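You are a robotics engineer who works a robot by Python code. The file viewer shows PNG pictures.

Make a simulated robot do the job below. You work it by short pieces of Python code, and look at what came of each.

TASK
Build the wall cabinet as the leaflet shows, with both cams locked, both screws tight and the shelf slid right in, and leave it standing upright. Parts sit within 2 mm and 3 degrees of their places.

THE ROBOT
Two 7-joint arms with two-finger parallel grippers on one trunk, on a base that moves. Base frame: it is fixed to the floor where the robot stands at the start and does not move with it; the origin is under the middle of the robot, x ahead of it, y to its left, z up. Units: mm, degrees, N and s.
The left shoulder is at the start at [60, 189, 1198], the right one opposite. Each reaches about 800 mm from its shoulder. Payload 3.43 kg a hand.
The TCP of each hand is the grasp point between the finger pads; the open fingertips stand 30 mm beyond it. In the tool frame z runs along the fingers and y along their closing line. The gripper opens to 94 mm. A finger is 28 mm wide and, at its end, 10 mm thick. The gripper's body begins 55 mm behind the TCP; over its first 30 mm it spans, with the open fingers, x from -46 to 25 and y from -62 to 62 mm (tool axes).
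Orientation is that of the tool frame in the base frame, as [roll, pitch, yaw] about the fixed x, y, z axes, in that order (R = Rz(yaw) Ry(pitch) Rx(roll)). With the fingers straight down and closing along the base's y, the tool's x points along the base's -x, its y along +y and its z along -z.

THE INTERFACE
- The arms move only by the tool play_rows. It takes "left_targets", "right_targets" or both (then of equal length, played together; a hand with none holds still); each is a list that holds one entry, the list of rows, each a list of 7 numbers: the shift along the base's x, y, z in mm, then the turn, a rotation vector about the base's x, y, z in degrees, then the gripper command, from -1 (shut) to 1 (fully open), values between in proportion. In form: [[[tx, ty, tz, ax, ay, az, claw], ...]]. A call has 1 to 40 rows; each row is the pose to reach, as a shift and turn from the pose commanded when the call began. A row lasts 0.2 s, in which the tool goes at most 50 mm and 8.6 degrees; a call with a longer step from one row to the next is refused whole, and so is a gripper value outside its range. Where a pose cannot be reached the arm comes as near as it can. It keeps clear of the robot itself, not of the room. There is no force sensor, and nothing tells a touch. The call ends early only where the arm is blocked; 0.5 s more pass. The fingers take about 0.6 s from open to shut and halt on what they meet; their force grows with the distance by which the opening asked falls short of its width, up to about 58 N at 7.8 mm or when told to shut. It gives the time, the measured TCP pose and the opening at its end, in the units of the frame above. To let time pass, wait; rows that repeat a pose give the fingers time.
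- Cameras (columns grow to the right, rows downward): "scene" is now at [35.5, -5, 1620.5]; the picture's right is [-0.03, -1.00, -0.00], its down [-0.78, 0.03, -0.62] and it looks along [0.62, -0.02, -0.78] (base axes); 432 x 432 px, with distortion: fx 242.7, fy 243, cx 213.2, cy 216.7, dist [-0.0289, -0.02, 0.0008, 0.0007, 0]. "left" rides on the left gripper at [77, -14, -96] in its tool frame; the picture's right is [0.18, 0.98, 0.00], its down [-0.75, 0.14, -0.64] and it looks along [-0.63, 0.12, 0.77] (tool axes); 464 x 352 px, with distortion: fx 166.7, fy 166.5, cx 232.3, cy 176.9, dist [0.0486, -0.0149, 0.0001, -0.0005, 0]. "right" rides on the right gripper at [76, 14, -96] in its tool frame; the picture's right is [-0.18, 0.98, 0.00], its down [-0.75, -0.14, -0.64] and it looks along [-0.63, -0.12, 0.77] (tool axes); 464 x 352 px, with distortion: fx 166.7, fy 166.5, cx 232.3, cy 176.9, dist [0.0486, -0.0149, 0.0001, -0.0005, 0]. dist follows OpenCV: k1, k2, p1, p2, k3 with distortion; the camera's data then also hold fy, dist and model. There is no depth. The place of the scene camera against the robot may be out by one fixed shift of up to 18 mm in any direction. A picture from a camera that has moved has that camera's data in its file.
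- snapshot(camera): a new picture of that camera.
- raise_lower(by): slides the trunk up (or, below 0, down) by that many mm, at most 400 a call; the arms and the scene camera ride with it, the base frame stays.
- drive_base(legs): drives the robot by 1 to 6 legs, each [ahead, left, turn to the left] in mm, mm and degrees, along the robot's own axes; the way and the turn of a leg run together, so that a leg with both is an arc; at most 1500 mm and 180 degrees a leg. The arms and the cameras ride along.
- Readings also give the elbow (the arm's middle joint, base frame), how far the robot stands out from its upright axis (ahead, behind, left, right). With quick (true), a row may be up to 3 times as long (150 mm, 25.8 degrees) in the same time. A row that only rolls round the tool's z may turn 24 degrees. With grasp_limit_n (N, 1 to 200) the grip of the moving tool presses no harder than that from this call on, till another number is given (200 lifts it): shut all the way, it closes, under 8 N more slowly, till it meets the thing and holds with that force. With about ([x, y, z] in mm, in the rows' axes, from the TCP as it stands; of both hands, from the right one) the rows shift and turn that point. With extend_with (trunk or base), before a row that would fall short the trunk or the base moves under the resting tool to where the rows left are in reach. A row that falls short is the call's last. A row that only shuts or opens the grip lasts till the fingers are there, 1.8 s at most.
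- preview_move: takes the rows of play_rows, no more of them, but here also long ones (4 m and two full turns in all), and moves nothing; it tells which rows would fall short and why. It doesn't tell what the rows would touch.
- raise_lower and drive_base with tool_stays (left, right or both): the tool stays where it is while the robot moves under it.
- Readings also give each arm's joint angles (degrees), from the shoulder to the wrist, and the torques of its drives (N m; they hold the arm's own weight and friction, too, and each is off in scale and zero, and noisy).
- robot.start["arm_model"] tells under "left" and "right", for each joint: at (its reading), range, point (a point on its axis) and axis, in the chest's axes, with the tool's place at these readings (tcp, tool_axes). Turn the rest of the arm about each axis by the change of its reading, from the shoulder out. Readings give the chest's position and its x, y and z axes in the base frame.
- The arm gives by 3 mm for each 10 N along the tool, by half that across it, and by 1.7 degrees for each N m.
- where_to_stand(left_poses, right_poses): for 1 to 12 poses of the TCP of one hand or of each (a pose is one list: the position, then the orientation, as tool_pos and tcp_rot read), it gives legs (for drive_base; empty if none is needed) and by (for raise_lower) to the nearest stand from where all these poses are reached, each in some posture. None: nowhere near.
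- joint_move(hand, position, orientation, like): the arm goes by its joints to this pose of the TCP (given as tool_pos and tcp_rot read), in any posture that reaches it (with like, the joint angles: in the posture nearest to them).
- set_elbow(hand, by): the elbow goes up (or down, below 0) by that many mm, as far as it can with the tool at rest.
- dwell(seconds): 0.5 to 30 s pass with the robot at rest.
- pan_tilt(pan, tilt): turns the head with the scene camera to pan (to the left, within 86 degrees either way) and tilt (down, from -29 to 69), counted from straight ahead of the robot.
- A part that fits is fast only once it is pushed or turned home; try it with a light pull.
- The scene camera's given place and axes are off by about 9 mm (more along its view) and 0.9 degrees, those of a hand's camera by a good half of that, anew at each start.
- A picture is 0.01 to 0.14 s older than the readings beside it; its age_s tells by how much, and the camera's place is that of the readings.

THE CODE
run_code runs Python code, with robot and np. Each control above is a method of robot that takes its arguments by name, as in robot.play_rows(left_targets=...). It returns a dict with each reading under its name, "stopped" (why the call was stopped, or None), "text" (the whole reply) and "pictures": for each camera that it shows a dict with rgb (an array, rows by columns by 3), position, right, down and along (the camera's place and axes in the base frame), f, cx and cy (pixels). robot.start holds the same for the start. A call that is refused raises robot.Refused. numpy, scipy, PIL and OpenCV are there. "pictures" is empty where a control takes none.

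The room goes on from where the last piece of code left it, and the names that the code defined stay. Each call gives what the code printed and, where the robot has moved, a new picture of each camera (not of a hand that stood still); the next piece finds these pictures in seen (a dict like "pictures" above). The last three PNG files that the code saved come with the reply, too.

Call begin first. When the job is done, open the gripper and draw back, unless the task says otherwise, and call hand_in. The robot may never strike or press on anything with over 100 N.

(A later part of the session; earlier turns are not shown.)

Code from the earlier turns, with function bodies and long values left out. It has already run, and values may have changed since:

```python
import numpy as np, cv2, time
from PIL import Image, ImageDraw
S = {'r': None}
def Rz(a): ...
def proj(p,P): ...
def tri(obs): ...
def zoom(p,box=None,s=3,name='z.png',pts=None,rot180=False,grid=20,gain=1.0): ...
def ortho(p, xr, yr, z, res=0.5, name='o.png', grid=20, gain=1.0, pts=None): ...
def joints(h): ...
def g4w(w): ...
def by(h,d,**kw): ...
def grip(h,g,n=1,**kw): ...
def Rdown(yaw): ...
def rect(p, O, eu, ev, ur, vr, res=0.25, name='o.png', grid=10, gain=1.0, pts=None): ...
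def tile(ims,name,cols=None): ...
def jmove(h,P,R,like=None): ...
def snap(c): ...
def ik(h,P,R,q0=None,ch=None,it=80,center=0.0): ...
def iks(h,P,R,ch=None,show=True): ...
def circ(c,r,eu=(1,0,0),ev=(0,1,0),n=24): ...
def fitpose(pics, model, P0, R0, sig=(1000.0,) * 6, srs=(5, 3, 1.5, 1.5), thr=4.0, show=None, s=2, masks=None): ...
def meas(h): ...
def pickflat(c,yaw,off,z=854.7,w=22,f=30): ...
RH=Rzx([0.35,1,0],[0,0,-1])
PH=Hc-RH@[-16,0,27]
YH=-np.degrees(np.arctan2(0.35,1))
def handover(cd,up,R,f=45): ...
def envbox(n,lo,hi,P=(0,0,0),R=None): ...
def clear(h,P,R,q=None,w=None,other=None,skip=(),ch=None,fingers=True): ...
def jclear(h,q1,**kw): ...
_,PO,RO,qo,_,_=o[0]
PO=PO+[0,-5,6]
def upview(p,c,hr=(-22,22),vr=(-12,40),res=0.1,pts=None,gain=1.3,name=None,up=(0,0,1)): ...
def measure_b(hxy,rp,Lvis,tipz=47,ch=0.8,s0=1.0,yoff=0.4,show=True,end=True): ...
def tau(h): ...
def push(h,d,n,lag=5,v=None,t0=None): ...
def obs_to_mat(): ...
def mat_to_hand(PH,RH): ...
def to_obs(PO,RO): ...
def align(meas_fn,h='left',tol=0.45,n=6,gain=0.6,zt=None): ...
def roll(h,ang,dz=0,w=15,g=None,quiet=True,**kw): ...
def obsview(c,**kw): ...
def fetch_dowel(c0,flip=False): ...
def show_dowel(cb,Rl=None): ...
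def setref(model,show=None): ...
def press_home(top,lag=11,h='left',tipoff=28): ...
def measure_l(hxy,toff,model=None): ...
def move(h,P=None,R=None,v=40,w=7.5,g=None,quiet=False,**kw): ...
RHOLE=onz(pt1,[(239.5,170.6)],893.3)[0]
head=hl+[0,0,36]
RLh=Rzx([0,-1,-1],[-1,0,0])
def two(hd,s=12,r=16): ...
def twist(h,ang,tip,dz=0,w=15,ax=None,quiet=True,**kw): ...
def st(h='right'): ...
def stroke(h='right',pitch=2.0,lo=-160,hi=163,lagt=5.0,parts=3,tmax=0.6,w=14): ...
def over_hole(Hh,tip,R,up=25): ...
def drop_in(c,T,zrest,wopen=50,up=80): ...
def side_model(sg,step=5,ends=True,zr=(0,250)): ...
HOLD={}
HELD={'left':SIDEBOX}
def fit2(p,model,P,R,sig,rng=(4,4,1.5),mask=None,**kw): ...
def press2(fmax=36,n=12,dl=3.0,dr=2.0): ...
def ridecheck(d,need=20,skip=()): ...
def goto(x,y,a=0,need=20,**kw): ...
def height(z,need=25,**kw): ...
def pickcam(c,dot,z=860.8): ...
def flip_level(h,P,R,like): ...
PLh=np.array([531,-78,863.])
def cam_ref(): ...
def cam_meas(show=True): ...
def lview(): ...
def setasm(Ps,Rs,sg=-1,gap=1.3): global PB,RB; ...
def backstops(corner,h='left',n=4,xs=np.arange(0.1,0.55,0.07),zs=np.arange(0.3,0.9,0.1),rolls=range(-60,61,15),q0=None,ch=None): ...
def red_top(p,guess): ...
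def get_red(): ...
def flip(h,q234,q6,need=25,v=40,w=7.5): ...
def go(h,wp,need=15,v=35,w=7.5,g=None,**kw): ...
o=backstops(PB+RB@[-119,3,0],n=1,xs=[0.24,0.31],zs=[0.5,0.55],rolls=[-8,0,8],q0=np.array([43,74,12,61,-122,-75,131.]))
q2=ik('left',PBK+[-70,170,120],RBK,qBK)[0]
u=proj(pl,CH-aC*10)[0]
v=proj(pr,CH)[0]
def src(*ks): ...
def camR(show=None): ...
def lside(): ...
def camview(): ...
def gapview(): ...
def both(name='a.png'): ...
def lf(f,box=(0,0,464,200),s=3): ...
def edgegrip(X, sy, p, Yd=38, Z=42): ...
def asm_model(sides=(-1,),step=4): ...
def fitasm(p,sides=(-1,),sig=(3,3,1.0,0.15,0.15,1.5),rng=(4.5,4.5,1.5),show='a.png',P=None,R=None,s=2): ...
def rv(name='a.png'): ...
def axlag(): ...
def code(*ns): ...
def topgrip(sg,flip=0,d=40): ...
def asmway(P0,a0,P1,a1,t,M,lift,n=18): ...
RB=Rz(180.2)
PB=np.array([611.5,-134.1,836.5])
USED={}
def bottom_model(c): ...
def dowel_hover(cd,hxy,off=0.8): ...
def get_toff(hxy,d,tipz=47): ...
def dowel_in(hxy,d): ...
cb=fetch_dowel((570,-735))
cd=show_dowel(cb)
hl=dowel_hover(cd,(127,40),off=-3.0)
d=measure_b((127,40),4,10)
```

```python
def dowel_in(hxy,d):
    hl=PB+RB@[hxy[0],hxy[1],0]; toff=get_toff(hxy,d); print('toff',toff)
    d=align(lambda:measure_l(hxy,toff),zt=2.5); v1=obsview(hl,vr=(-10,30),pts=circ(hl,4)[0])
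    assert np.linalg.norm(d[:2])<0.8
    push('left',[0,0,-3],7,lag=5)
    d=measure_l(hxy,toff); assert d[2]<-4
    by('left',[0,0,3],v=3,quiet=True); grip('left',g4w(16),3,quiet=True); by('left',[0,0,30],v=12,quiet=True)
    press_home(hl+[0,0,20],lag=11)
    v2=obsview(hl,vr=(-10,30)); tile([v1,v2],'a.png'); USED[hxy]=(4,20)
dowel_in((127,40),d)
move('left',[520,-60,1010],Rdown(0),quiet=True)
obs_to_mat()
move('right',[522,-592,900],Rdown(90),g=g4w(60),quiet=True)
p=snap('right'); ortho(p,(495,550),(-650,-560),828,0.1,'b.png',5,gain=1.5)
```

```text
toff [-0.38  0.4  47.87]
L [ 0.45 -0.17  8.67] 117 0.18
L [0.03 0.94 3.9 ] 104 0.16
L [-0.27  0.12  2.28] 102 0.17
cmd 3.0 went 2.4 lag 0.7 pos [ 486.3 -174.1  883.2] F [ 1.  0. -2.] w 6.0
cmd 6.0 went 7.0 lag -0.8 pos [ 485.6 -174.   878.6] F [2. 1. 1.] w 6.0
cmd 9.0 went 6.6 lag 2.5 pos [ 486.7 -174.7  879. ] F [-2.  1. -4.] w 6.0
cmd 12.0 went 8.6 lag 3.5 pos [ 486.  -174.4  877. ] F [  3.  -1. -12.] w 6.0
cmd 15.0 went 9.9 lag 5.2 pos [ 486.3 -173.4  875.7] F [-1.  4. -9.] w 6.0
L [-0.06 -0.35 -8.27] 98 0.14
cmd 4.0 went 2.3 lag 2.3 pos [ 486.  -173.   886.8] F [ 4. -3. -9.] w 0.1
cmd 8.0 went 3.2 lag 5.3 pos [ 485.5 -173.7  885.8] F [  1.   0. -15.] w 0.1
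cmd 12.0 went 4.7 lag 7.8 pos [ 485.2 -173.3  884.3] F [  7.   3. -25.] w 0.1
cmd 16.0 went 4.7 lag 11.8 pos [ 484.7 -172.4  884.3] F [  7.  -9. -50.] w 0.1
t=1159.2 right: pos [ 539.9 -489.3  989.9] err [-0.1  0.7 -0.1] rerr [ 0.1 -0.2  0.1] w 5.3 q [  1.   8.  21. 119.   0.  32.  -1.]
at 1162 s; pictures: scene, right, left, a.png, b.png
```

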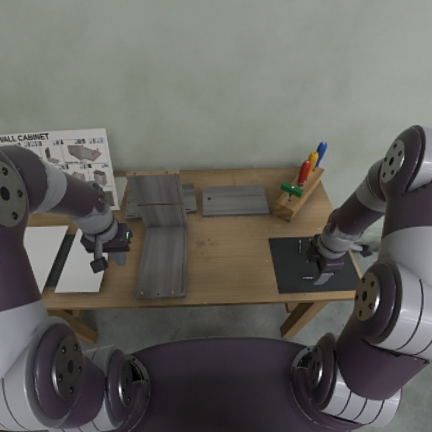

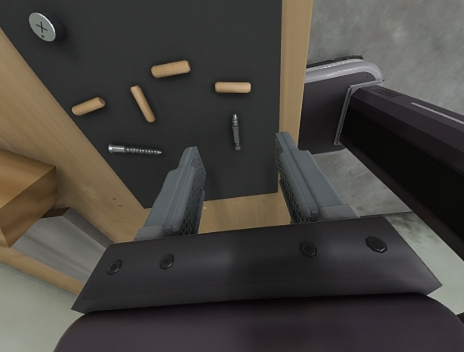

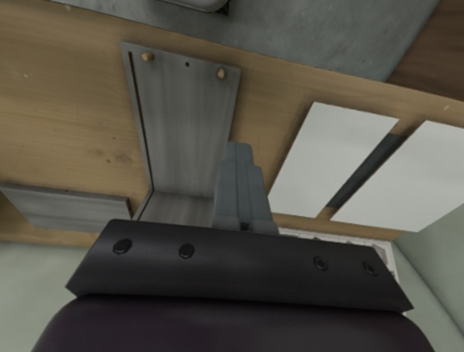

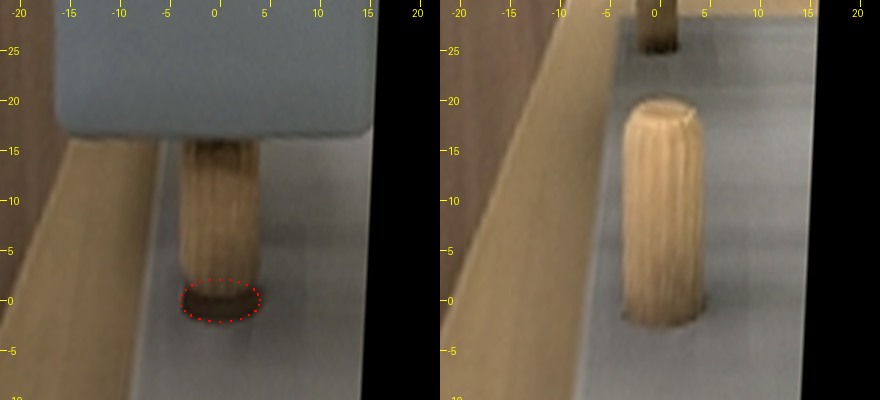

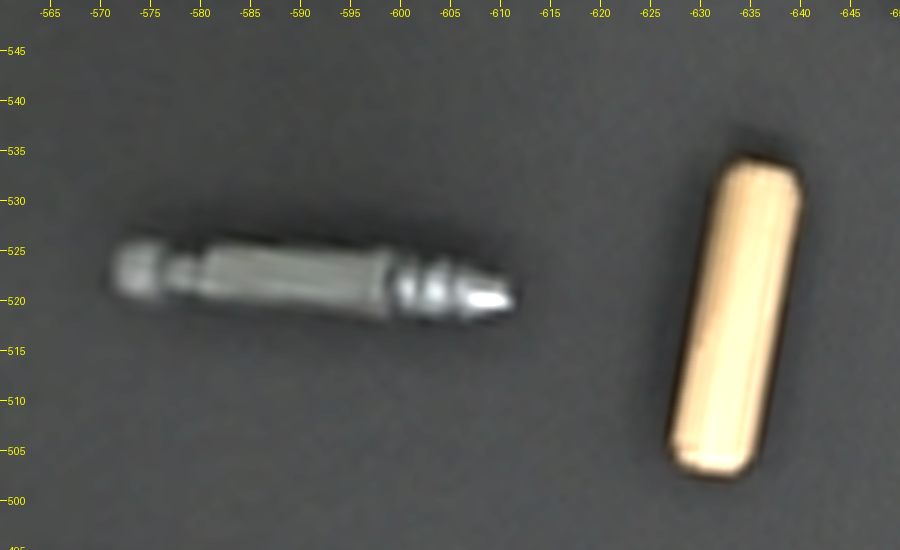

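```python
cbo=np.array([521.8,-591.4])
p1=pickflat(cbo,86,14.0,z=854.3,f=200)
cb=p1['tR'].T@(np.r_[cbo,828]-p1['tp']); print(cb)
move('right',None,Rdown(0),quiet=True)
mat_to_hand(PH,RH)
pr=snap('right'); cd=pr['tp']+pr['tR']@[cb[0],0,27.3]
move('left',cd+[0,0,19.5+13+28],Rdown(YH),g=g4w(26),quiet=True)
sg=1 if (-(RH@Rz(50))[:,0])[0]>0 else -1
move('right',PH+[0,0,14],RH@Rz(sg*50),quiet=True)
pl=snap('left'); pr=snap('right')
rect(pl,pr['tp'],pr['tR'][:,2],-pr['tR'][:,0],(0,50),(-15,45),0.1,'a.png',5,1.5)
```

```text
t=1166.5 right: pos [ 518.2 -604.5  854.5] err [-1.7 -0.2 -0.9] rerr [0.  0.2 0.1] w 5.4 q [  22.   27.   32.  110.   -0.   11. -108.] 
t=1167.5 right: pos [ 520.3 -604.3  896.9] err [ 0.4 -0.1  1.5] rerr [0.  0.2 0.1] w 5.4 q [  22.   20.   30.  113.   -0.   17. -108.] 
[-13.88  -2.18  26.36]
t=1173.7 right: pos [ 620.7 -400.8 1019.6] err [ 0.7 -0.8 -0.4] rerr [ 0.   0.2 -0.1] w 5.4 q [ -6.  -1.  47. 125. -15. -56.   2.]
at 1179 s; pictures: scene, right, left, a.png
```

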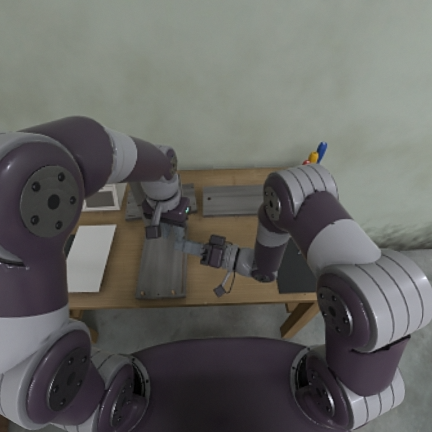

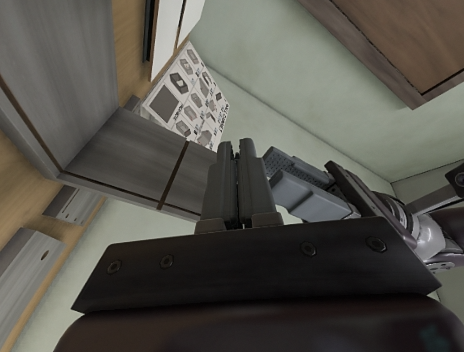

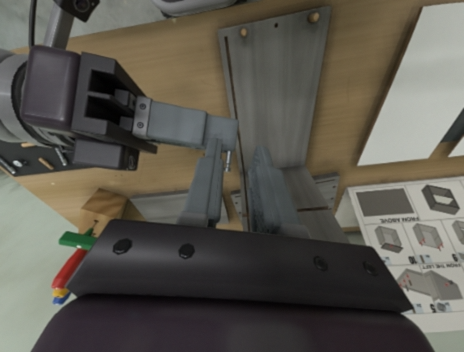

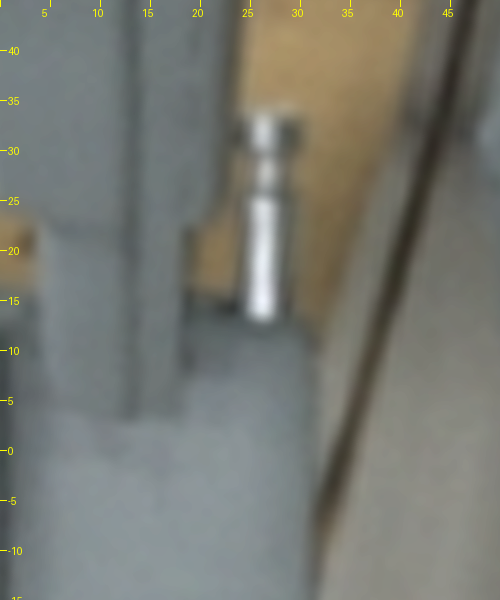

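```python
move('right',PH,RH,quiet=True)
pr=snap('right'); cd=pr['tp']+pr['tR']@[-14.3,0,26.7]
move('left',cd+[0,0,32.5+22],Rdown(YH),quiet=True)
handover(cd,32.5,Rdown(YH),f=200)
move('left',[520,-60,1010],Rdown(0),quiet=True)
hxy=(127,-5); hl=PB+RB@[127,-5,0]; POf=PO+np.r_[hl[:2]-[485,-95],0]+[0,-8,0]; c=clear('right',POf,RO,ik('right',POf,RO)[0],5); print(c); assert c[0]>8
to_obs(POf,RO)
move('left',hl+[0,0,52.5+38],Rdown(0),v=30,quiet=True)
setref(bottom_model,'b.png')
move('left',hl+[0,0,52.5+8],v=8,quiet=True)
d=measure_b(hxy,3.25,23,tipz=52.5,s0=15,end=False)
```

```text
left-target [ 0.1  -0.52 -0.35]
t=1184.4 left: pos [ 560.4 -200.2 1031.9] err [0.7 0.  0.2] rerr [-0.2 -0.2  0.2] w 4.5 q [-16.   7.  22. 108.   0.  44.  -4.] 
left w 4.5
(16.5, 'table')
ref [ 1.24 -1.91 -0.38] [-0.01 -0.06 -0.12] 108 100 0.18
L tip-hole [-1.14  0.55  8.29] 171 0.11 | R tip-hole [-1.6   0.55  8.3 ] tilt 0.4 dr 0.0 0.16 fit 93 0.21
at 1195 s; pictures: scene, right, left, b.png, a.png
```

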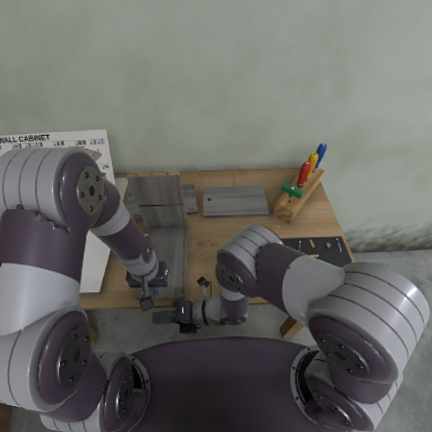

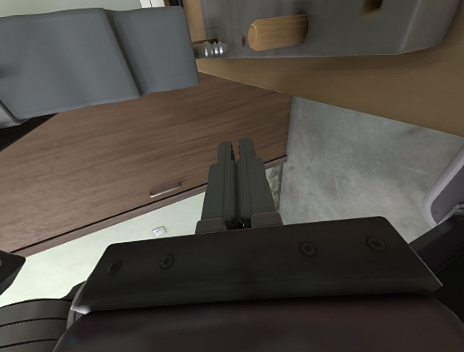

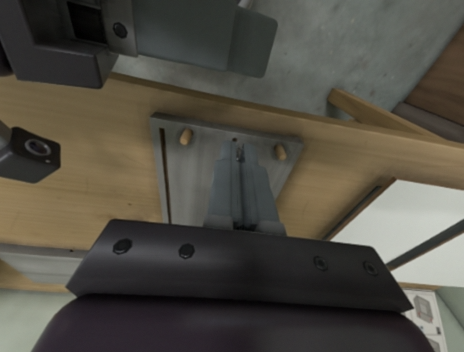

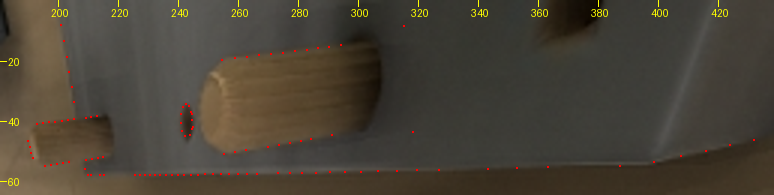

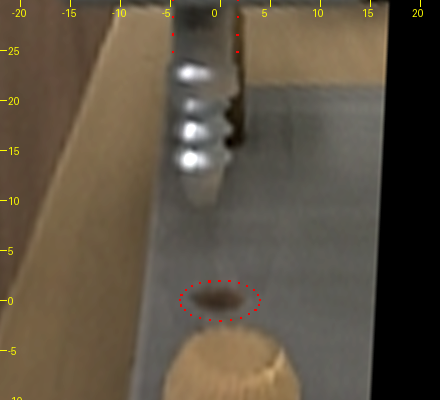

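```python
d[2]+=1.0; toff=get_toff(hxy,d); print(toff)
d=align(lambda:measure_l(hxy,toff),zt=2.5,tol=0.4); v1=obsview(hl,vr=(-10,30),hr=(-18,18))
assert np.linalg.norm(d[:2])<0.7
t0=tau('left'); push('left',[0,0,-2],6,lag=2.0); d=measure_l(hxy,toff); v2=obsview(hl,vr=(-10,30),hr=(-18,18))
tile([v1,v2],'a.png')
```

```text
[ 0.46  0.4  51.5 ]
L [-1.57  0.5   9.33] 181 0.12
L [0.01 0.27 3.98] 173 0.14
L [-0.06  0.41  2.78] 167 0.15
L [-0.4  -0.11  2.03] 165 0.16
L [ 0.3  -0.62  2.23] 169 0.11
L [ 0.24 -0.35  2.26] 165 0.13
L [0.06 0.13 2.51] 162 0.15
cmd 2.0 went 1.2 lag -0.0 pos [ 487.5 -129.1  888.9] F [ 1. -0. -0.] w 4.5
cmd 4.0 went 2.9 lag 0.3 pos [ 487.7 -128.3  887.2] F [ 2. -1. -1.] w 4.5
cmd 6.0 went 5.1 lag 0.0 pos [ 486.8 -128.1  884.9] F [ 3. -2. -4.] w 4.5
cmd 8.0 went 4.9 lag 2.3 pos [ 487.4 -128.3  885.2] F [ 2. -1. -7.] w 4.5
L [ 0.45  0.04 -2.68] 154 0.13
at 1201 s; pictures: scene, left, a.png
```

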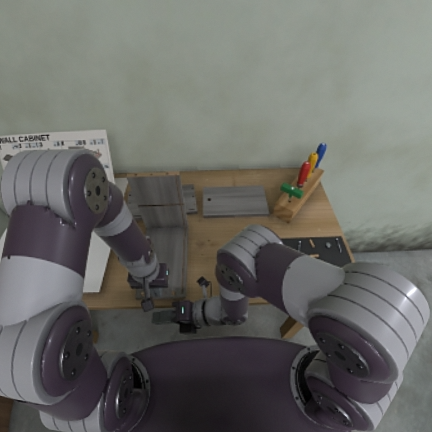

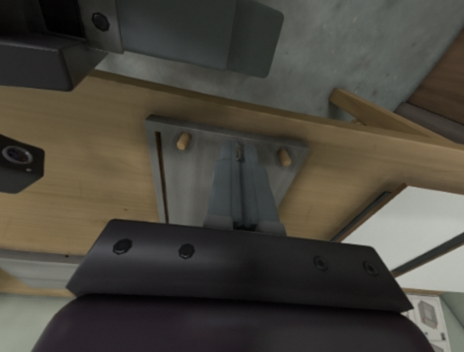

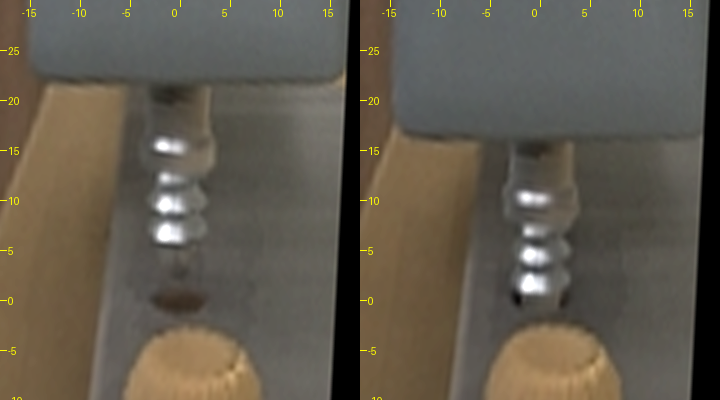

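```python
for k in range(3):
    roll('left',55,0.3,w=10); P,R=meas('left'); print(P,tau('left')[6])
by('left',[0,0,2.5],v=2,quiet=True)
grip('left',g4w(18),3,quiet=True); by('left',[0,0,25],v=10,quiet=True)
obsview(hl,vr=(-10,45),hr=(-18,18),name='a.png'); USED[hxy]=(3.3,36)
by('left',[0,0,40],quiet=True); roll('left',-165,w=20)
move('left',[520,-20,1020],Rdown(0),quiet=True,g=-1)
obs_to_mat()
height(1400); goto(260,-400)
get_red()
HELD['right']=(np.array([-14,-14,-40.]),np.array([14,14,160.])); HOLD['right']=(np.zeros(3),np.eye(3))
```

```text
[ 486.35 -128.43  883.89] -0.11
[ 486.25 -130.14  883.71] 0.07
[ 486.72 -127.77  882.96] 0.13
t=1221.0 right: pos [ 539.5 -490.   990. ] err [-0.5  0.   0. ] rerr [-0.   0.1  0.1] w 4.8 q [  1.   9.  21. 119.   0.  31.  -0.] 
chest [ 175. -299. 1399.] None [] L [ 522.  -20. 1289.] R [ 540. -490. 1257.]
base [ 257.8 -400.9    0.2] None [] L [ 612. -120. 1291.] R [ 630. -590. 1258.]
top [ 847.03 -624.51 1019.  ] [-0.04  0.01 -1.  ]
[-0.    0.32 -0.62]
t=1234.6 right: pos [ 845.9 -623.4  984. ] err [-0.5 -0.  -1.7] rerr [ 0.1 -0.2  0.1] w 28.0 q [ 4. 88.  5. 43.  1. 46. 36.] 
t=1238.6 right: pos [ 849.7 -625.6 1146.2] err [-0.3 -1.6  0.6] rerr [-0.2  0.1  0.2] w 26.5 q [ 4. 62.  7. 60.  0. 53. 37.]
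at 1239 s; pictures: scene, right, left, a.png
```

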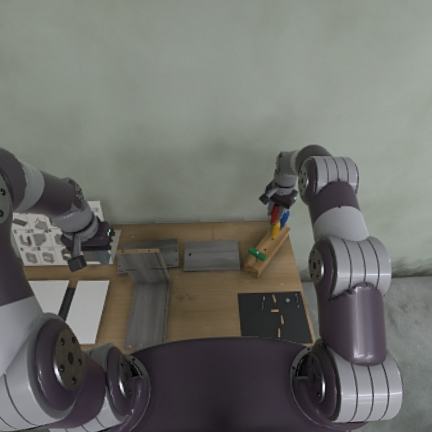

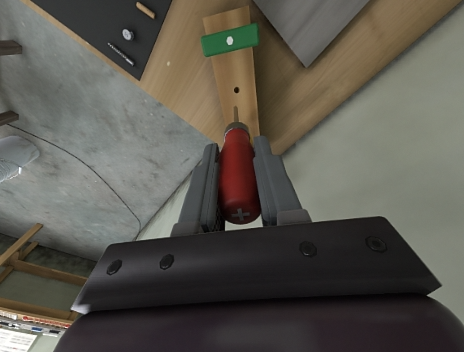

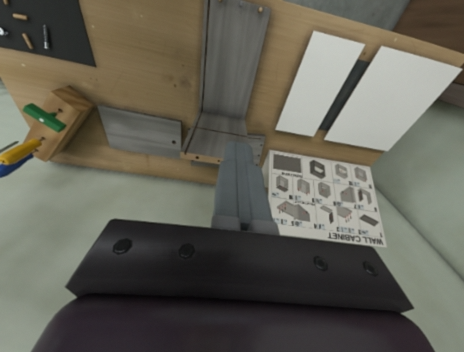

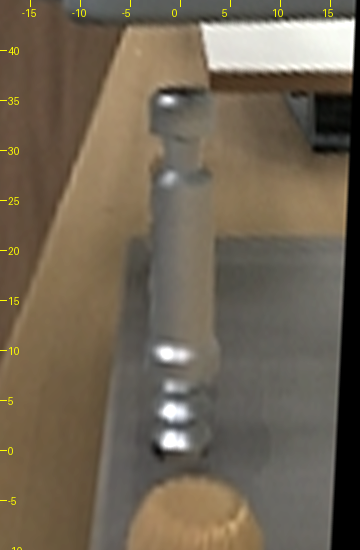

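```python
by('right',[0,0,35],quiet=True); move('right',[660,-540,1230],Rdown(0),quiet=True)
move('left',[560,-40,1280],quiet=True)
goto(140,-230); height(1270)
move('right',[500,-290,1120],Rdown(0),quiet=True)
head=hl+[0,0,36]; Pw=head+[0,0,158]
PLh=np.array([565,-112,864.]); o=iks('left',PLh,RLh)
q2=ik('left',PLh+[0,40,90],RLh,o[0])[0]; c=jclear('left',q2); print(np.round(q2),c,clear('left',PLh,RLh,o[0],0,skip=('bottom',))); assert c[0]>25
jmove('left',PLh+[0,40,90],RLh,o[0])
move('left',PLh+[0,0,6],v=25,quiet=True)
move('right',head+[0,0,160+45],Rdown(0),quiet=True); move('right',head+[0,0,160+16],v=10,quiet=True)
pl=snap('left'); pr=snap('right'); u=proj(pl,head+[0,0,5])[0]; v=proj(pr,head+[0,0,8])[0]
tile([zoom(pl,(u[0]-40,u[1]-40,u[0]+40,u[1]+40),7,None,grid=10,gain=1.3),zoom(pr,(v[0]-20,v[1]-20,v[0]+20,v[1]+20),14,None,grid=5,gain=1.3)],'a.png')
```

```text
Traceback (most recent call last):
  File "code216", line 1, in <module>
    by('right',[0,0,35],quiet=True); move('right',[660,-540,1230],Rdown(0),quiet=True)
    ~~^^^^^^^^^^^^^^^^^^^^^^^^^^^^^
RuntimeError: not in reach by my model: 3 mm 1 deg q [ 4. 64. -6. 71.  0. 54. 37.]
at 1239 s; pictures: none, as the robot has not moved
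```

```python
by('right',[-30,0,28],v=15,quiet=True); move('right',[660,-560,1230],Rdown(0),quiet=True)
move('left',[560,-40,1280],quiet=True)
goto(140,-230); height(1270)
move('right',[500,-290,1120],Rdown(0),quiet=True)
head=hl+[0,0,36]; Pw=head+[0,0,158]
PLh=np.array([565,-112,864.]); o=iks('left',PLh,RLh)
q2=ik('left',PLh+[0,40,90],RLh,o[0])[0]; c=jclear('left',q2); print(np.round(q2),c,clear('left',PLh,RLh,o[0],0,skip=('bottom',))); assert c[0]>25
jmove('left',PLh+[0,40,90],RLh,o[0])
move('left',PLh+[0,0,6],v=25,quiet=True)
move('right',head+[0,0,160+45],Rdown(0),quiet=True); move('right',head+[0,0,160+16],v=10,quiet=True)
pl=snap('left'); pr=snap('right'); u=proj(pl,head+[0,0,5])[0]; v=proj(pr,head+[0,0,8])[0]
tile([zoom(pl,(u[0]-40,u[1]-40,u[0]+40,u[1]+40),7,None,grid=10,gain=1.3),zoom(pr,(v[0]-20,v[1]-20,v[0]+20,v[1]+20),14,None,grid=5,gain=1.3)],'a.png')
```

```text
base [ 150.4 -227.7    0.4] None [] L [ 438.  132. 1279.] R [ 541. -385. 1229.]
chest [ 146. -229. 1271.] None [] L [ 438.  131. 1153.] R [ 542. -388. 1101.]
   [  11.   74.   17.   84. -106.  -46.   96.] margin 43 zmin 959
   [ 11.  70.  25.  78.  73.  46. -82.] margin 9 zmin 959
   [ 11.  58.  55.  53.  66.  49. -71.] margin 6 zmin 959
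[  17.   59.   15.   96. -116.  -48.  102.] (76.2, 'pins') (15.2, 'table')
t=1251.8 left: pos [563.9 -72.7 954.1] err [-1.1 -0.7  0.1] rerr [ 0.4 -0.  -0.1] w 0.1 q [  17.   61.   12.   99. -115.  -48.  101.]
at 1256 s; pictures: scene, right, left, a.png
```

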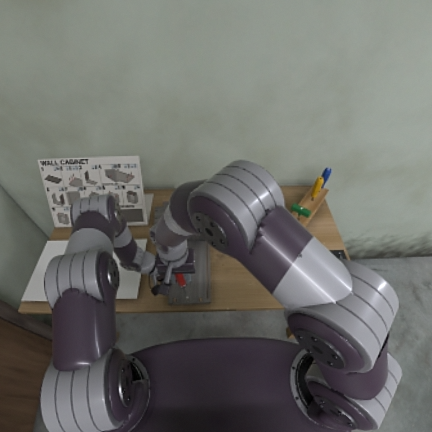

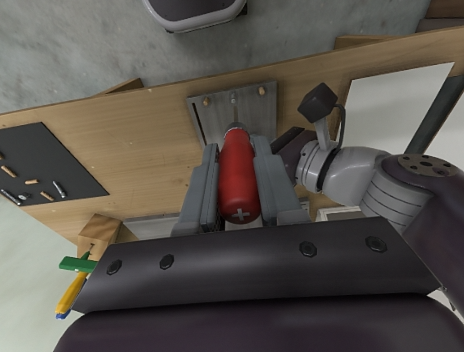

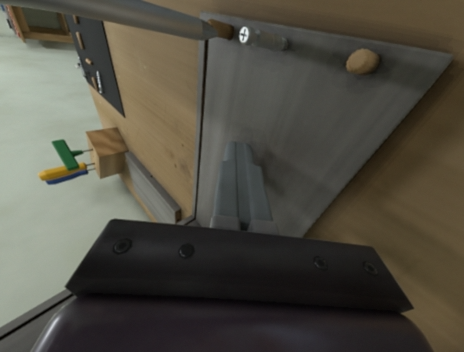

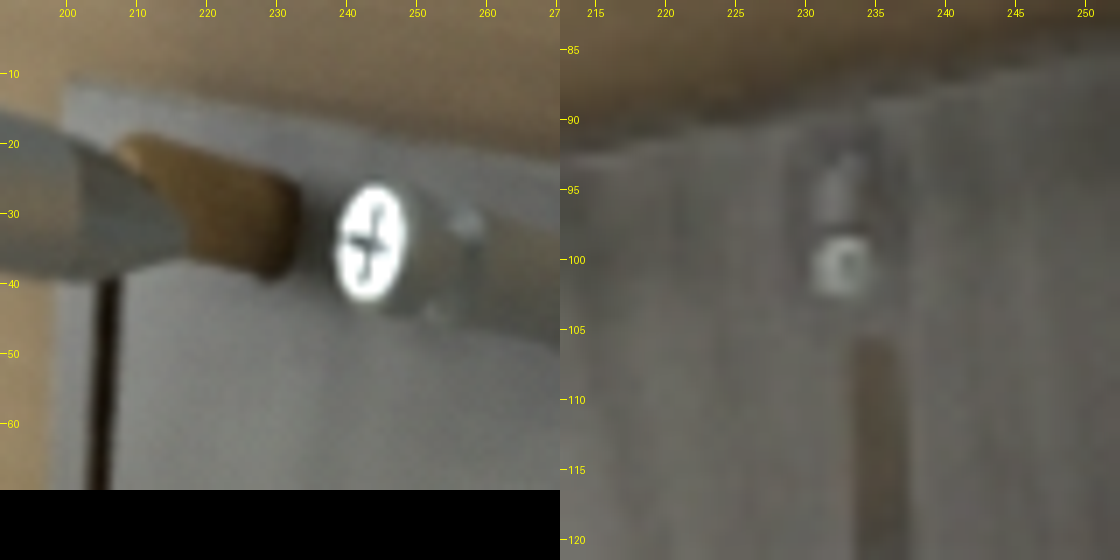

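```python
tp_,e1=tri([(pl,(217,33.5)),(pr,(235.1,105.6))]); hd_,e2=tri([(pl,(243.5,34.3)),(pr,(232.5,100.5))]); print(tp_,hd_,tp_-hd_,e1,e2)
TIP=pr['tR'].T@(tp_-pr['tp']); print('tip in tool',TIP); HD=hd_.copy()
push('left',[0,0,-2.5],8,lag=3.5)
d=tp_-hd_; by('right',[-d[0],-d[1],-d[2]+3],v=4,quiet=True)
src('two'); two(HD)
```

```text
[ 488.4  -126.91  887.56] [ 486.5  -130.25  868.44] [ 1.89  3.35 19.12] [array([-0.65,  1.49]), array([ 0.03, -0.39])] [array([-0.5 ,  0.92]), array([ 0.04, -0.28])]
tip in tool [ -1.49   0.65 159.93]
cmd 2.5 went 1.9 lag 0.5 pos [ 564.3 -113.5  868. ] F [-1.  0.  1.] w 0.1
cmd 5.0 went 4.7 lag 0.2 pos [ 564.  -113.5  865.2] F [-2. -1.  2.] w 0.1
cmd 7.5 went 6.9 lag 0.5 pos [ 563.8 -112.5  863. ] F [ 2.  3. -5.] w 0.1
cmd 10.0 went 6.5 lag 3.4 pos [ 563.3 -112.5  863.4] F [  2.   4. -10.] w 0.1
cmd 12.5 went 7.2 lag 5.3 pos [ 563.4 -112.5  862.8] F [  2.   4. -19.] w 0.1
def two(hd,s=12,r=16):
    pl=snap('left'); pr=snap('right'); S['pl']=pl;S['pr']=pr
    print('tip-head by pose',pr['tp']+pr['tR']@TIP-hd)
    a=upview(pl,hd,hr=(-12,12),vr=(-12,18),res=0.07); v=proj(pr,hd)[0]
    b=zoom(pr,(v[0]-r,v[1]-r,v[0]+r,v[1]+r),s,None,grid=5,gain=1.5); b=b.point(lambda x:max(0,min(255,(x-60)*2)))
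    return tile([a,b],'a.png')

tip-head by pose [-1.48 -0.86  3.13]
at 1261 s; pictures: scene, right, left, a.png
```

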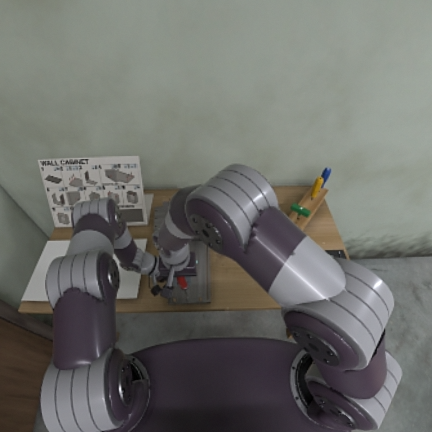

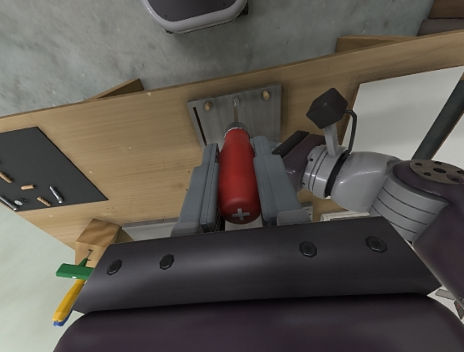

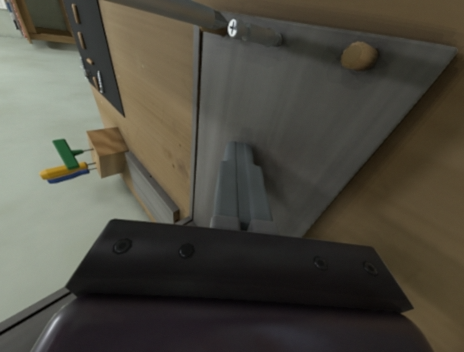

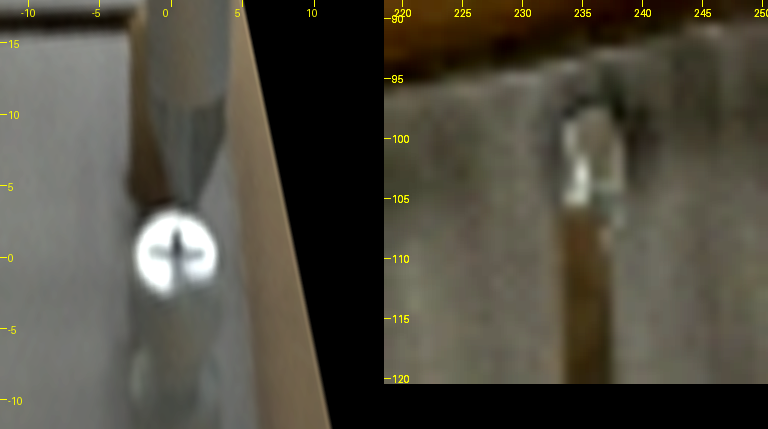

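```python
by('right',[0.5,0.6,-1],v=1,quiet=True); two(HD); i0=Image.open('a.png').copy()
t0=tau('right'); push('right',[0,0,-2],7,lag=3.5); two(HD); i1=Image.open('a.png').copy()
twist('right',60,TIP,0.4,w=8); st(); twist('right',50,TIP,0.4,w=8); st()
def lv(hd=None): return upview(snap('left'),HD if hd is None else hd,hr=(-10,10),vr=(-42,8),res=0.1)
tile([i0,i1,lv()],'a.png')
```

```text
tip-head by pose [-1.33  0.14  1.65]
cmd 2.0 went 0.2 lag 0.4 pos [ 484.6 -130.6 1029.8] F [-0. -2. -0.] w 26.4
cmd 4.0 went 0.6 lag 2.0 pos [ 483.7 -130.4 1029.4] F [  1.   2. -10.] w 26.4
cmd 6.0 went 1.7 lag 3.0 pos [ 483.4 -130.9 1028.3] F [  1.   2. -11.] w 26.4
cmd 8.0 went 1.1 lag 5.6 pos [ 482.9 -129.9 1028.9] F [  4.   3. -17.] w 26.4
tip-head by pose [-0.93  1.41  0.59]
tip [ 486.9 -130.   867. ] lag [-0.9 -1.  -3.9] j7 105.5 tau7 0.01 w 26.4 rerr -0.1
tip [ 486.  -129.5  866.2] lag [ 0.1 -1.5 -3.5] j7 155.7 tau7 0.2 w 26.5 rerr 0.2
at 1268 s; pictures: scene, right
```

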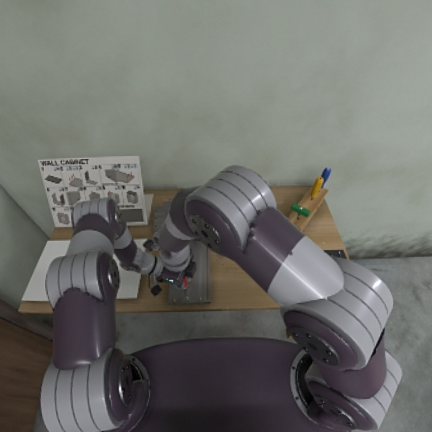

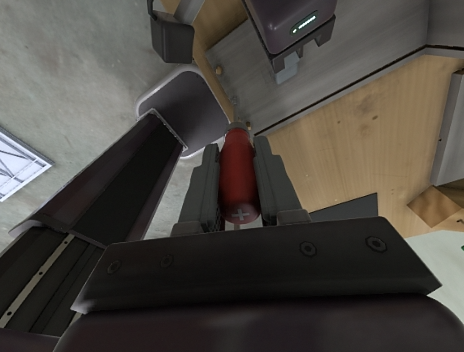

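```python
by('right',[0,0.7,0],quiet=True)
ims=[lv()]
for i in range(3):
    dn=stroke(hi=110,lo=-160); ims.append(lv())
    if dn: break
tile(ims,'b.png')
```

```text
tip [ 486.6 -128.7  866.6] lag [-0.5 -1.6 -5.1] j7 -68.1 tau7 0.17 w 26.5 rerr 0.3
tip [ 486.  -128.1  864.2] lag [ 0.  -2.3 -3.2] j7 21.3 tau7 0.24 w 26.5 rerr 0.1
tip [ 487.3 -129.2  864.7] lag [-1.2 -1.2 -5. ] j7 110.1 tau7 0.31 w 26.5 rerr 0.4
tip [ 485.6 -129.7  864.1] lag [ 0.5 -0.6 -5.4] j7 -67.6 tau7 0.18 w 26.5 rerr 0.2
tip [ 486.6 -128.6  863.4] lag [-0.5 -1.7 -5. ] j7 20.7 tau7 0.34 w 26.5 rerr 0.4
tip [ 487.2 -128.8  862.3] lag [-1.1 -1.5 -4.5] j7 109.5 tau7 0.34 w 26.5 rerr 0.7
tip [ 485.8 -129.3  861. ] lag [ 0.3 -1.  -3.6] j7 -67.6 tau7 0.25 w 26.5 rerr 0.5
tip [ 486.3 -128.7  861.4] lag [-0.2 -1.6 -5.2] j7 21.7 tau7 0.3 w 26.5 rerr 0.3
tip [ 486.4 -129.4  859.6] lag [-0.3 -0.9 -3.8] j7 110.5 tau7 0.28 w 26.5 rerr 0.4
at 1296 s; pictures: scene, right, b.png
```

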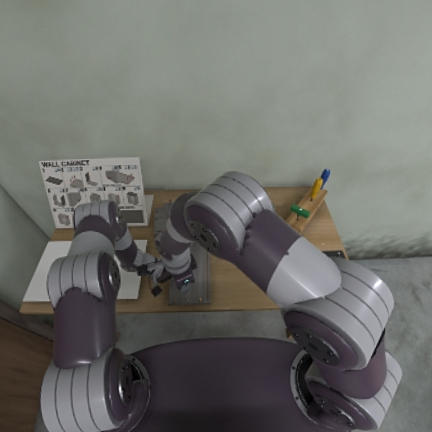

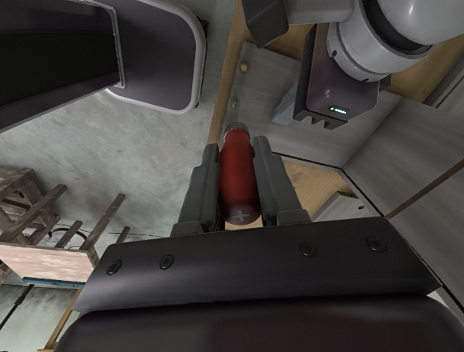

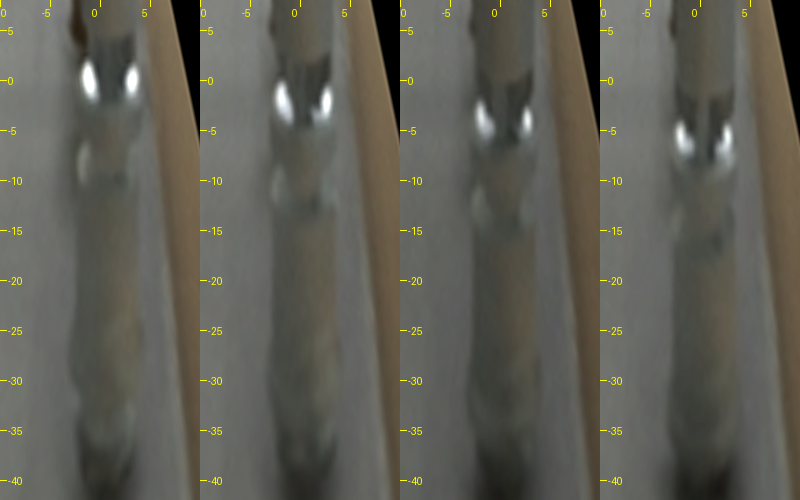

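```python
done=stroke(hi=110,lo=-160,parts=9,pitch=2.7,tmax=0.55,w=8,lagt=6); print(done); ims=[lv()]
if not done:
    done=stroke(hi=-40,lo=-160,parts=10,pitch=2.7,tmax=0.55,w=6,lagt=6); print(done); ims.append(lv())
tile(ims,'b.png')
```

```text
tip [ 485.6 -129.3  859.4] lag [ 0.5 -1.  -5. ] j7 -128.7 tau7 0.33 w 26.5 rerr 0.5
tip [ 485.6 -129.3  859.2] lag [ 0.5 -1.  -5.5] j7 -98.3 tau7 0.4 w 26.5 rerr 0.7
tip [ 485.7 -128.8  860.4] lag [ 0.4 -1.6 -7.2] j7 -68.8 tau7 0.47 w 26.8 rerr 0.7
tip [ 485.7 -128.3  860.3] lag [ 0.4 -2.  -6.7] j7 -38.8 tau7 0.52 w 26.8 rerr 0.5
tip [ 485.9 -128.3  859.1] lag [ 0.2 -2.  -5.4] j7 -8.9 tau7 0.47 w 26.8 rerr 0.4
tip [ 486.1 -127.9  859.2] lag [ 0.1 -2.4 -6.1] j7 21.3 tau7 0.51 w 26.8 rerr 0.4
tip [ 487.1 -128.3  858.8] lag [-0.9 -2.  -5.8] j7 49.8 tau7 0.33 w 26.8 rerr 0.6
tip [ 487.5 -129.   858.9] lag [-1.4 -1.3 -6.3] j7 78.9 tau7 0.24 w 26.9 rerr 0.8
tip [ 487.1 -129.2  858.8] lag [-1.  -1.1 -6.3] j7 109.8 tau7 0.54 w 26.9 rerr 0.7
False
tip [ 485.6 -130.1  857.2] lag [ 0.5 -0.2 -4.9] j7 -146.2 tau7 0.32 w 26.9 rerr 0.6
tip [ 485.3 -130.4  857.5] lag [ 0.8  0.1 -5.8] j7 -134.7 tau7 0.4 w 26.9 rerr 0.5
tip [ 484.3 -130.3  856.9] lag [ 1.9 -0.1 -5.5] j7 -122.5 tau7 0.44 w 26.9 rerr 0.8
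tip [ 485.5 -129.4  857.2] lag [ 0.7 -0.9 -6.1] j7 -110.5 tau7 0.52 w 26.9 rerr 0.6
tip [ 485.6 -129.7  857.4] lag [ 0.6 -0.6 -6.3] j7 -98.7 tau7 0.42 w 26.9 rerr 0.7
tip [ 486.1 -128.6  857.3] lag [ 0.1 -1.7 -6.1] j7 -86.7 tau7 0.64 w 26.9 rerr 0.7
True
at 1320 s; pictures: scene, right, b.png
```

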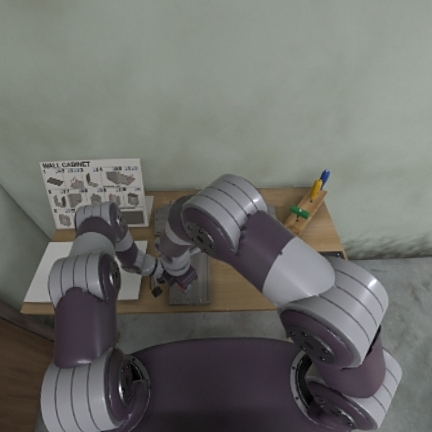

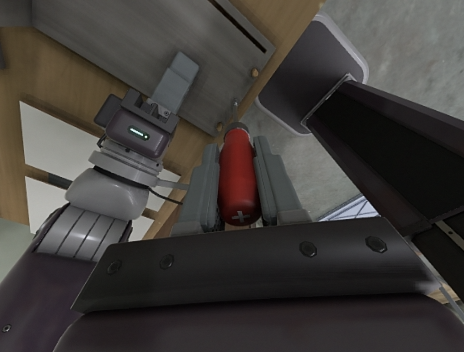

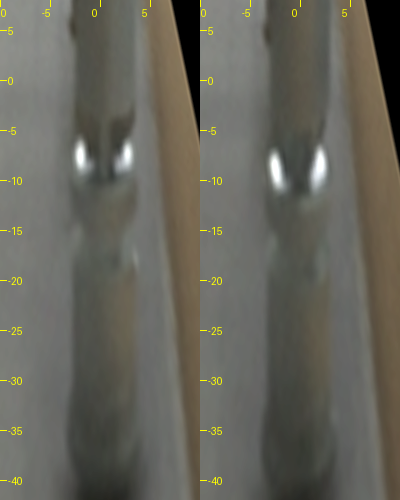

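```python
ims=[lv()]
by('right',[0,0,-1.5],quiet=True)
try:
    for k in range(5):
        twist('right',6,TIP,0,w=4); st()
        if abs(tau('right')[6])>0.8: break
except RuntimeError: pass
ims.append(lv())
by('right',[0,0,30],v=5,quiet=True); twist('right',45-joints('right')[6],TIP,0,w=20)
ims.append(lv()); tile(ims,'b.png')
pl=snap('left'); zoom(pl,(205,0,305,70),10,'c.png',gain=1.6)
```

```text
tip [ 485.9 -128.1  857. ] lag [ 0.3 -2.2 -7.3] j7 -80.4 tau7 0.59 w 26.9 rerr 0.9
tip [ 486.1 -128.2  857.2] lag [ 0.  -2.1 -7.5] j7 -74.9 tau7 0.89 w 26.9 rerr 1.1
at 1325 s; pictures: scene, right, b.png, c.png
```

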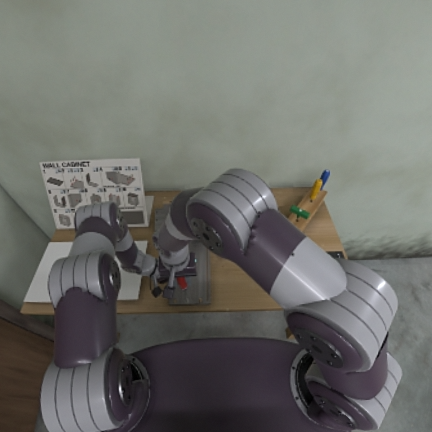

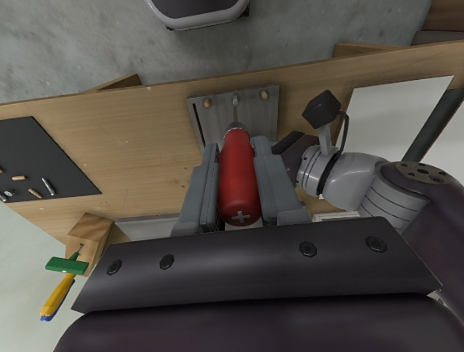

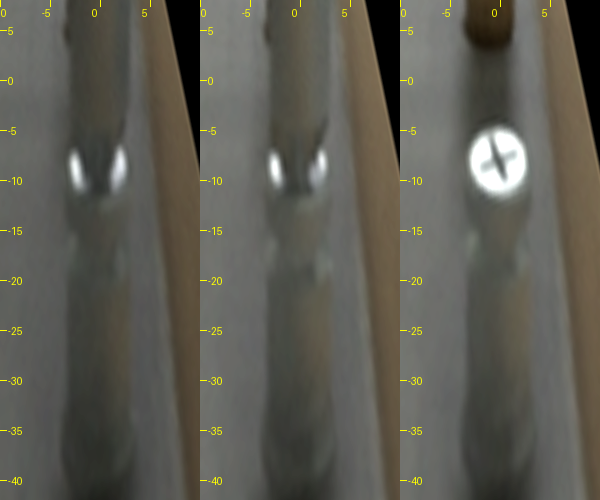

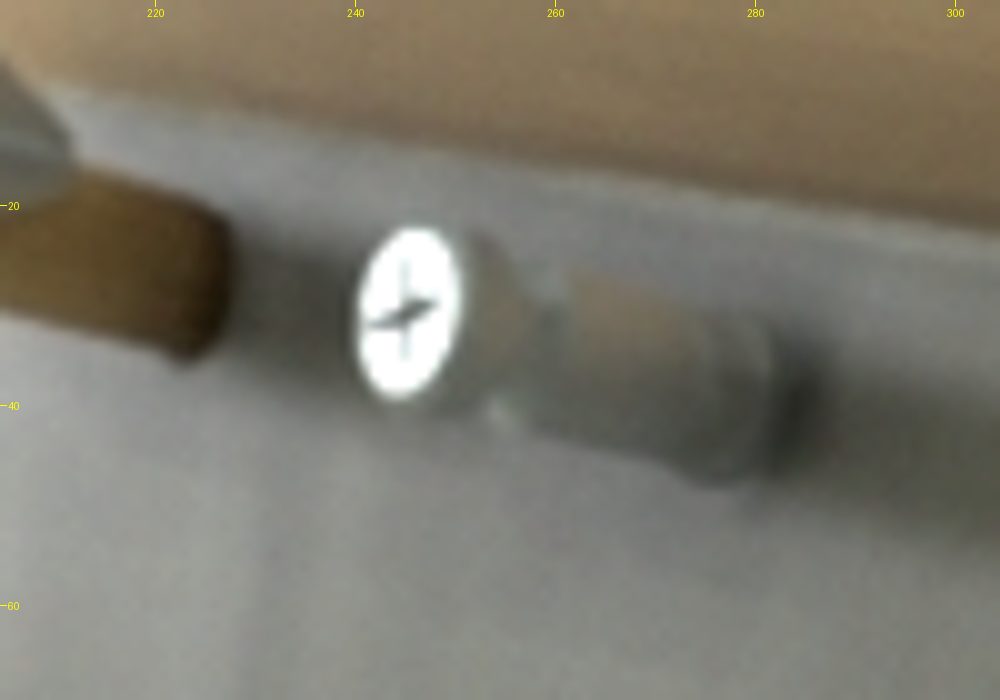

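```python
USED[(127,-5)]=(3.3,28)
move('right',[520,-380,1130],Rdown(0),quiet=True)
by('left',[0,0,14],v=5,quiet=True); by('left',[-20,60,110],quiet=True)
q=ik('left',np.array([500,0,1140.]),Rdown(0),[0,10,20,120,0,35,0])[0]; c=jclear('left',q); print(c); assert c[0]>30
jmove('left',[500,0,1140.],Rdown(0),q)
pl=snap('left'); P2,R2=fitasm(pl,show=None); setasm(P2+R2@[-127,0,0],R2)
height(1400); goto(260,-400)
c,T=over_hole(RHOLE,TIP,Rdown(-41))
```

```text
(86.7, 'pins')
t=1332.5 left: pos [ 499.9   -0.9 1140.3] err [-0.1 -0.9  0.3] rerr [-0.2  0.  -0.1] w 0.1 q [  7.   8.  22. 120.   0.  30.  -8.] 
asm [ 613.1 -134.5  835.3] [  0.09  -0.01 179.84] 234 / 241 0.11 [0.19 0.2  0.53]
PB [ 613.08 -134.46  836.5 ] 179.83761139623698
chest [ 149. -229. 1397.] None [] L [ 500.   -1. 1254.] R [ 524. -380. 1241.]
base [ 251.8 -402.5    0.6] None [] L [ 608. -175. 1254.] R [ 631. -554. 1242.]
hole [ 841.16 -622.08  893.3 ] 4.948050622307847 0.14760235859188775 tip [ 840.59 -622.15  917.15]
at 1340 s; pictures: scene, right, left, a.png
```

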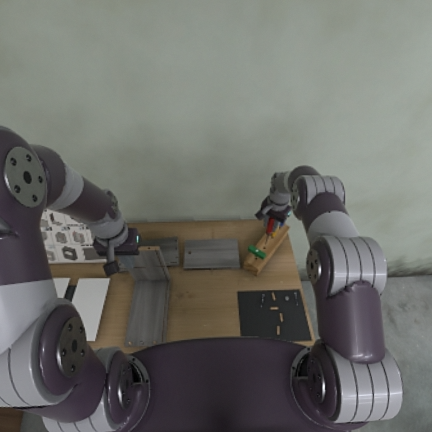

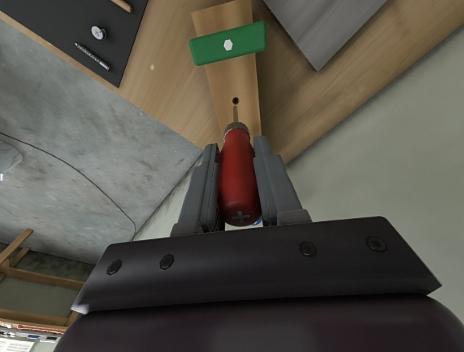

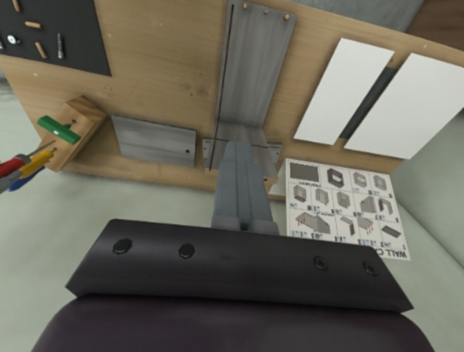

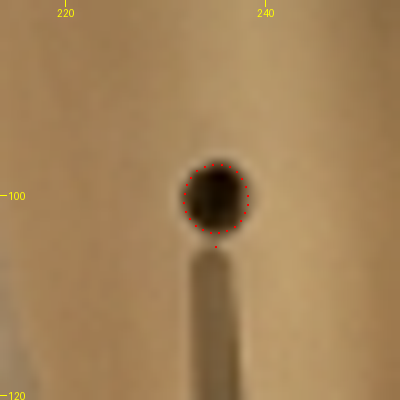

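```python
T=T+Rdown(-41)@[0,-0.9,0]
drop_in(c,T,984,up=110); HELD.pop('right',None)
move('right',[780,-400,1100],Rdown(0),quiet=True,g=1)
pr=snap('right')
# right side: part frame x=outer normal(up), z=from bottom end to top end
RS0=np.array([[0,0,1],[-1,0,0],[0,-1,0.]]).T; print(np.linalg.det(RS0))
PS0=np.array([857,-264,828.5])
P2,R2,inf=fit2(pr,side_model(1,3),PS0,RS0,(3,3,1,0.1,0.1,1.5),(6,6,1.5),show='a.png',s=3); print(P2,R2.round(3),inf)
PSR,RSR=P2,R2
```

```text
F [ 1.97  0.23 -2.15] lag [ 1.43 -0.16 -2.37]
cmd 2.5 went 0.8 lag -0.1 pos [ 840.  -621.8  989.4] F [ 7. -1. -4.] w 26.9
cmd 5.0 went 3.9 lag -0.7 pos [ 840.4 -621.6  986.3] F [ 3. -1. -2.] w 26.9
cmd 7.5 went 6.3 lag -0.6 pos [ 840.4 -622.1  983.9] F [-1. -0.  1.] w 26.9
cmd 10.0 went 7.8 lag 0.4 pos [ 840.4 -621.9  982.4] F [ 8. -1. -7.] w 26.9
cmd 12.5 went 7.8 lag 2.9 pos [ 840.5 -622.   982.4] F [  8.  -2. -12.] w 26.9
t=1350.8 right: pos [ 839.2 -621.2 1092.1] err [-1.9  1.  -0.3] rerr [-0.1 -0.2 -0.1] w 49.7 q [ 4. 62. 20. 52. -0. 46. 38.] 
1.0
[ 858.16 -265.67  828.55] [[-0.   -1.   -0.01]
 [-0.    0.01 -1.  ]
 [ 1.   -0.   -0.  ]] {'n': 271, 'inl': 263, 'med': 0.12, 'sd': array([0.18, 0.14, 0.35, 0.09, 0.09, 0.07])}
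at 1353 s; pictures: scene, right, a.png
```

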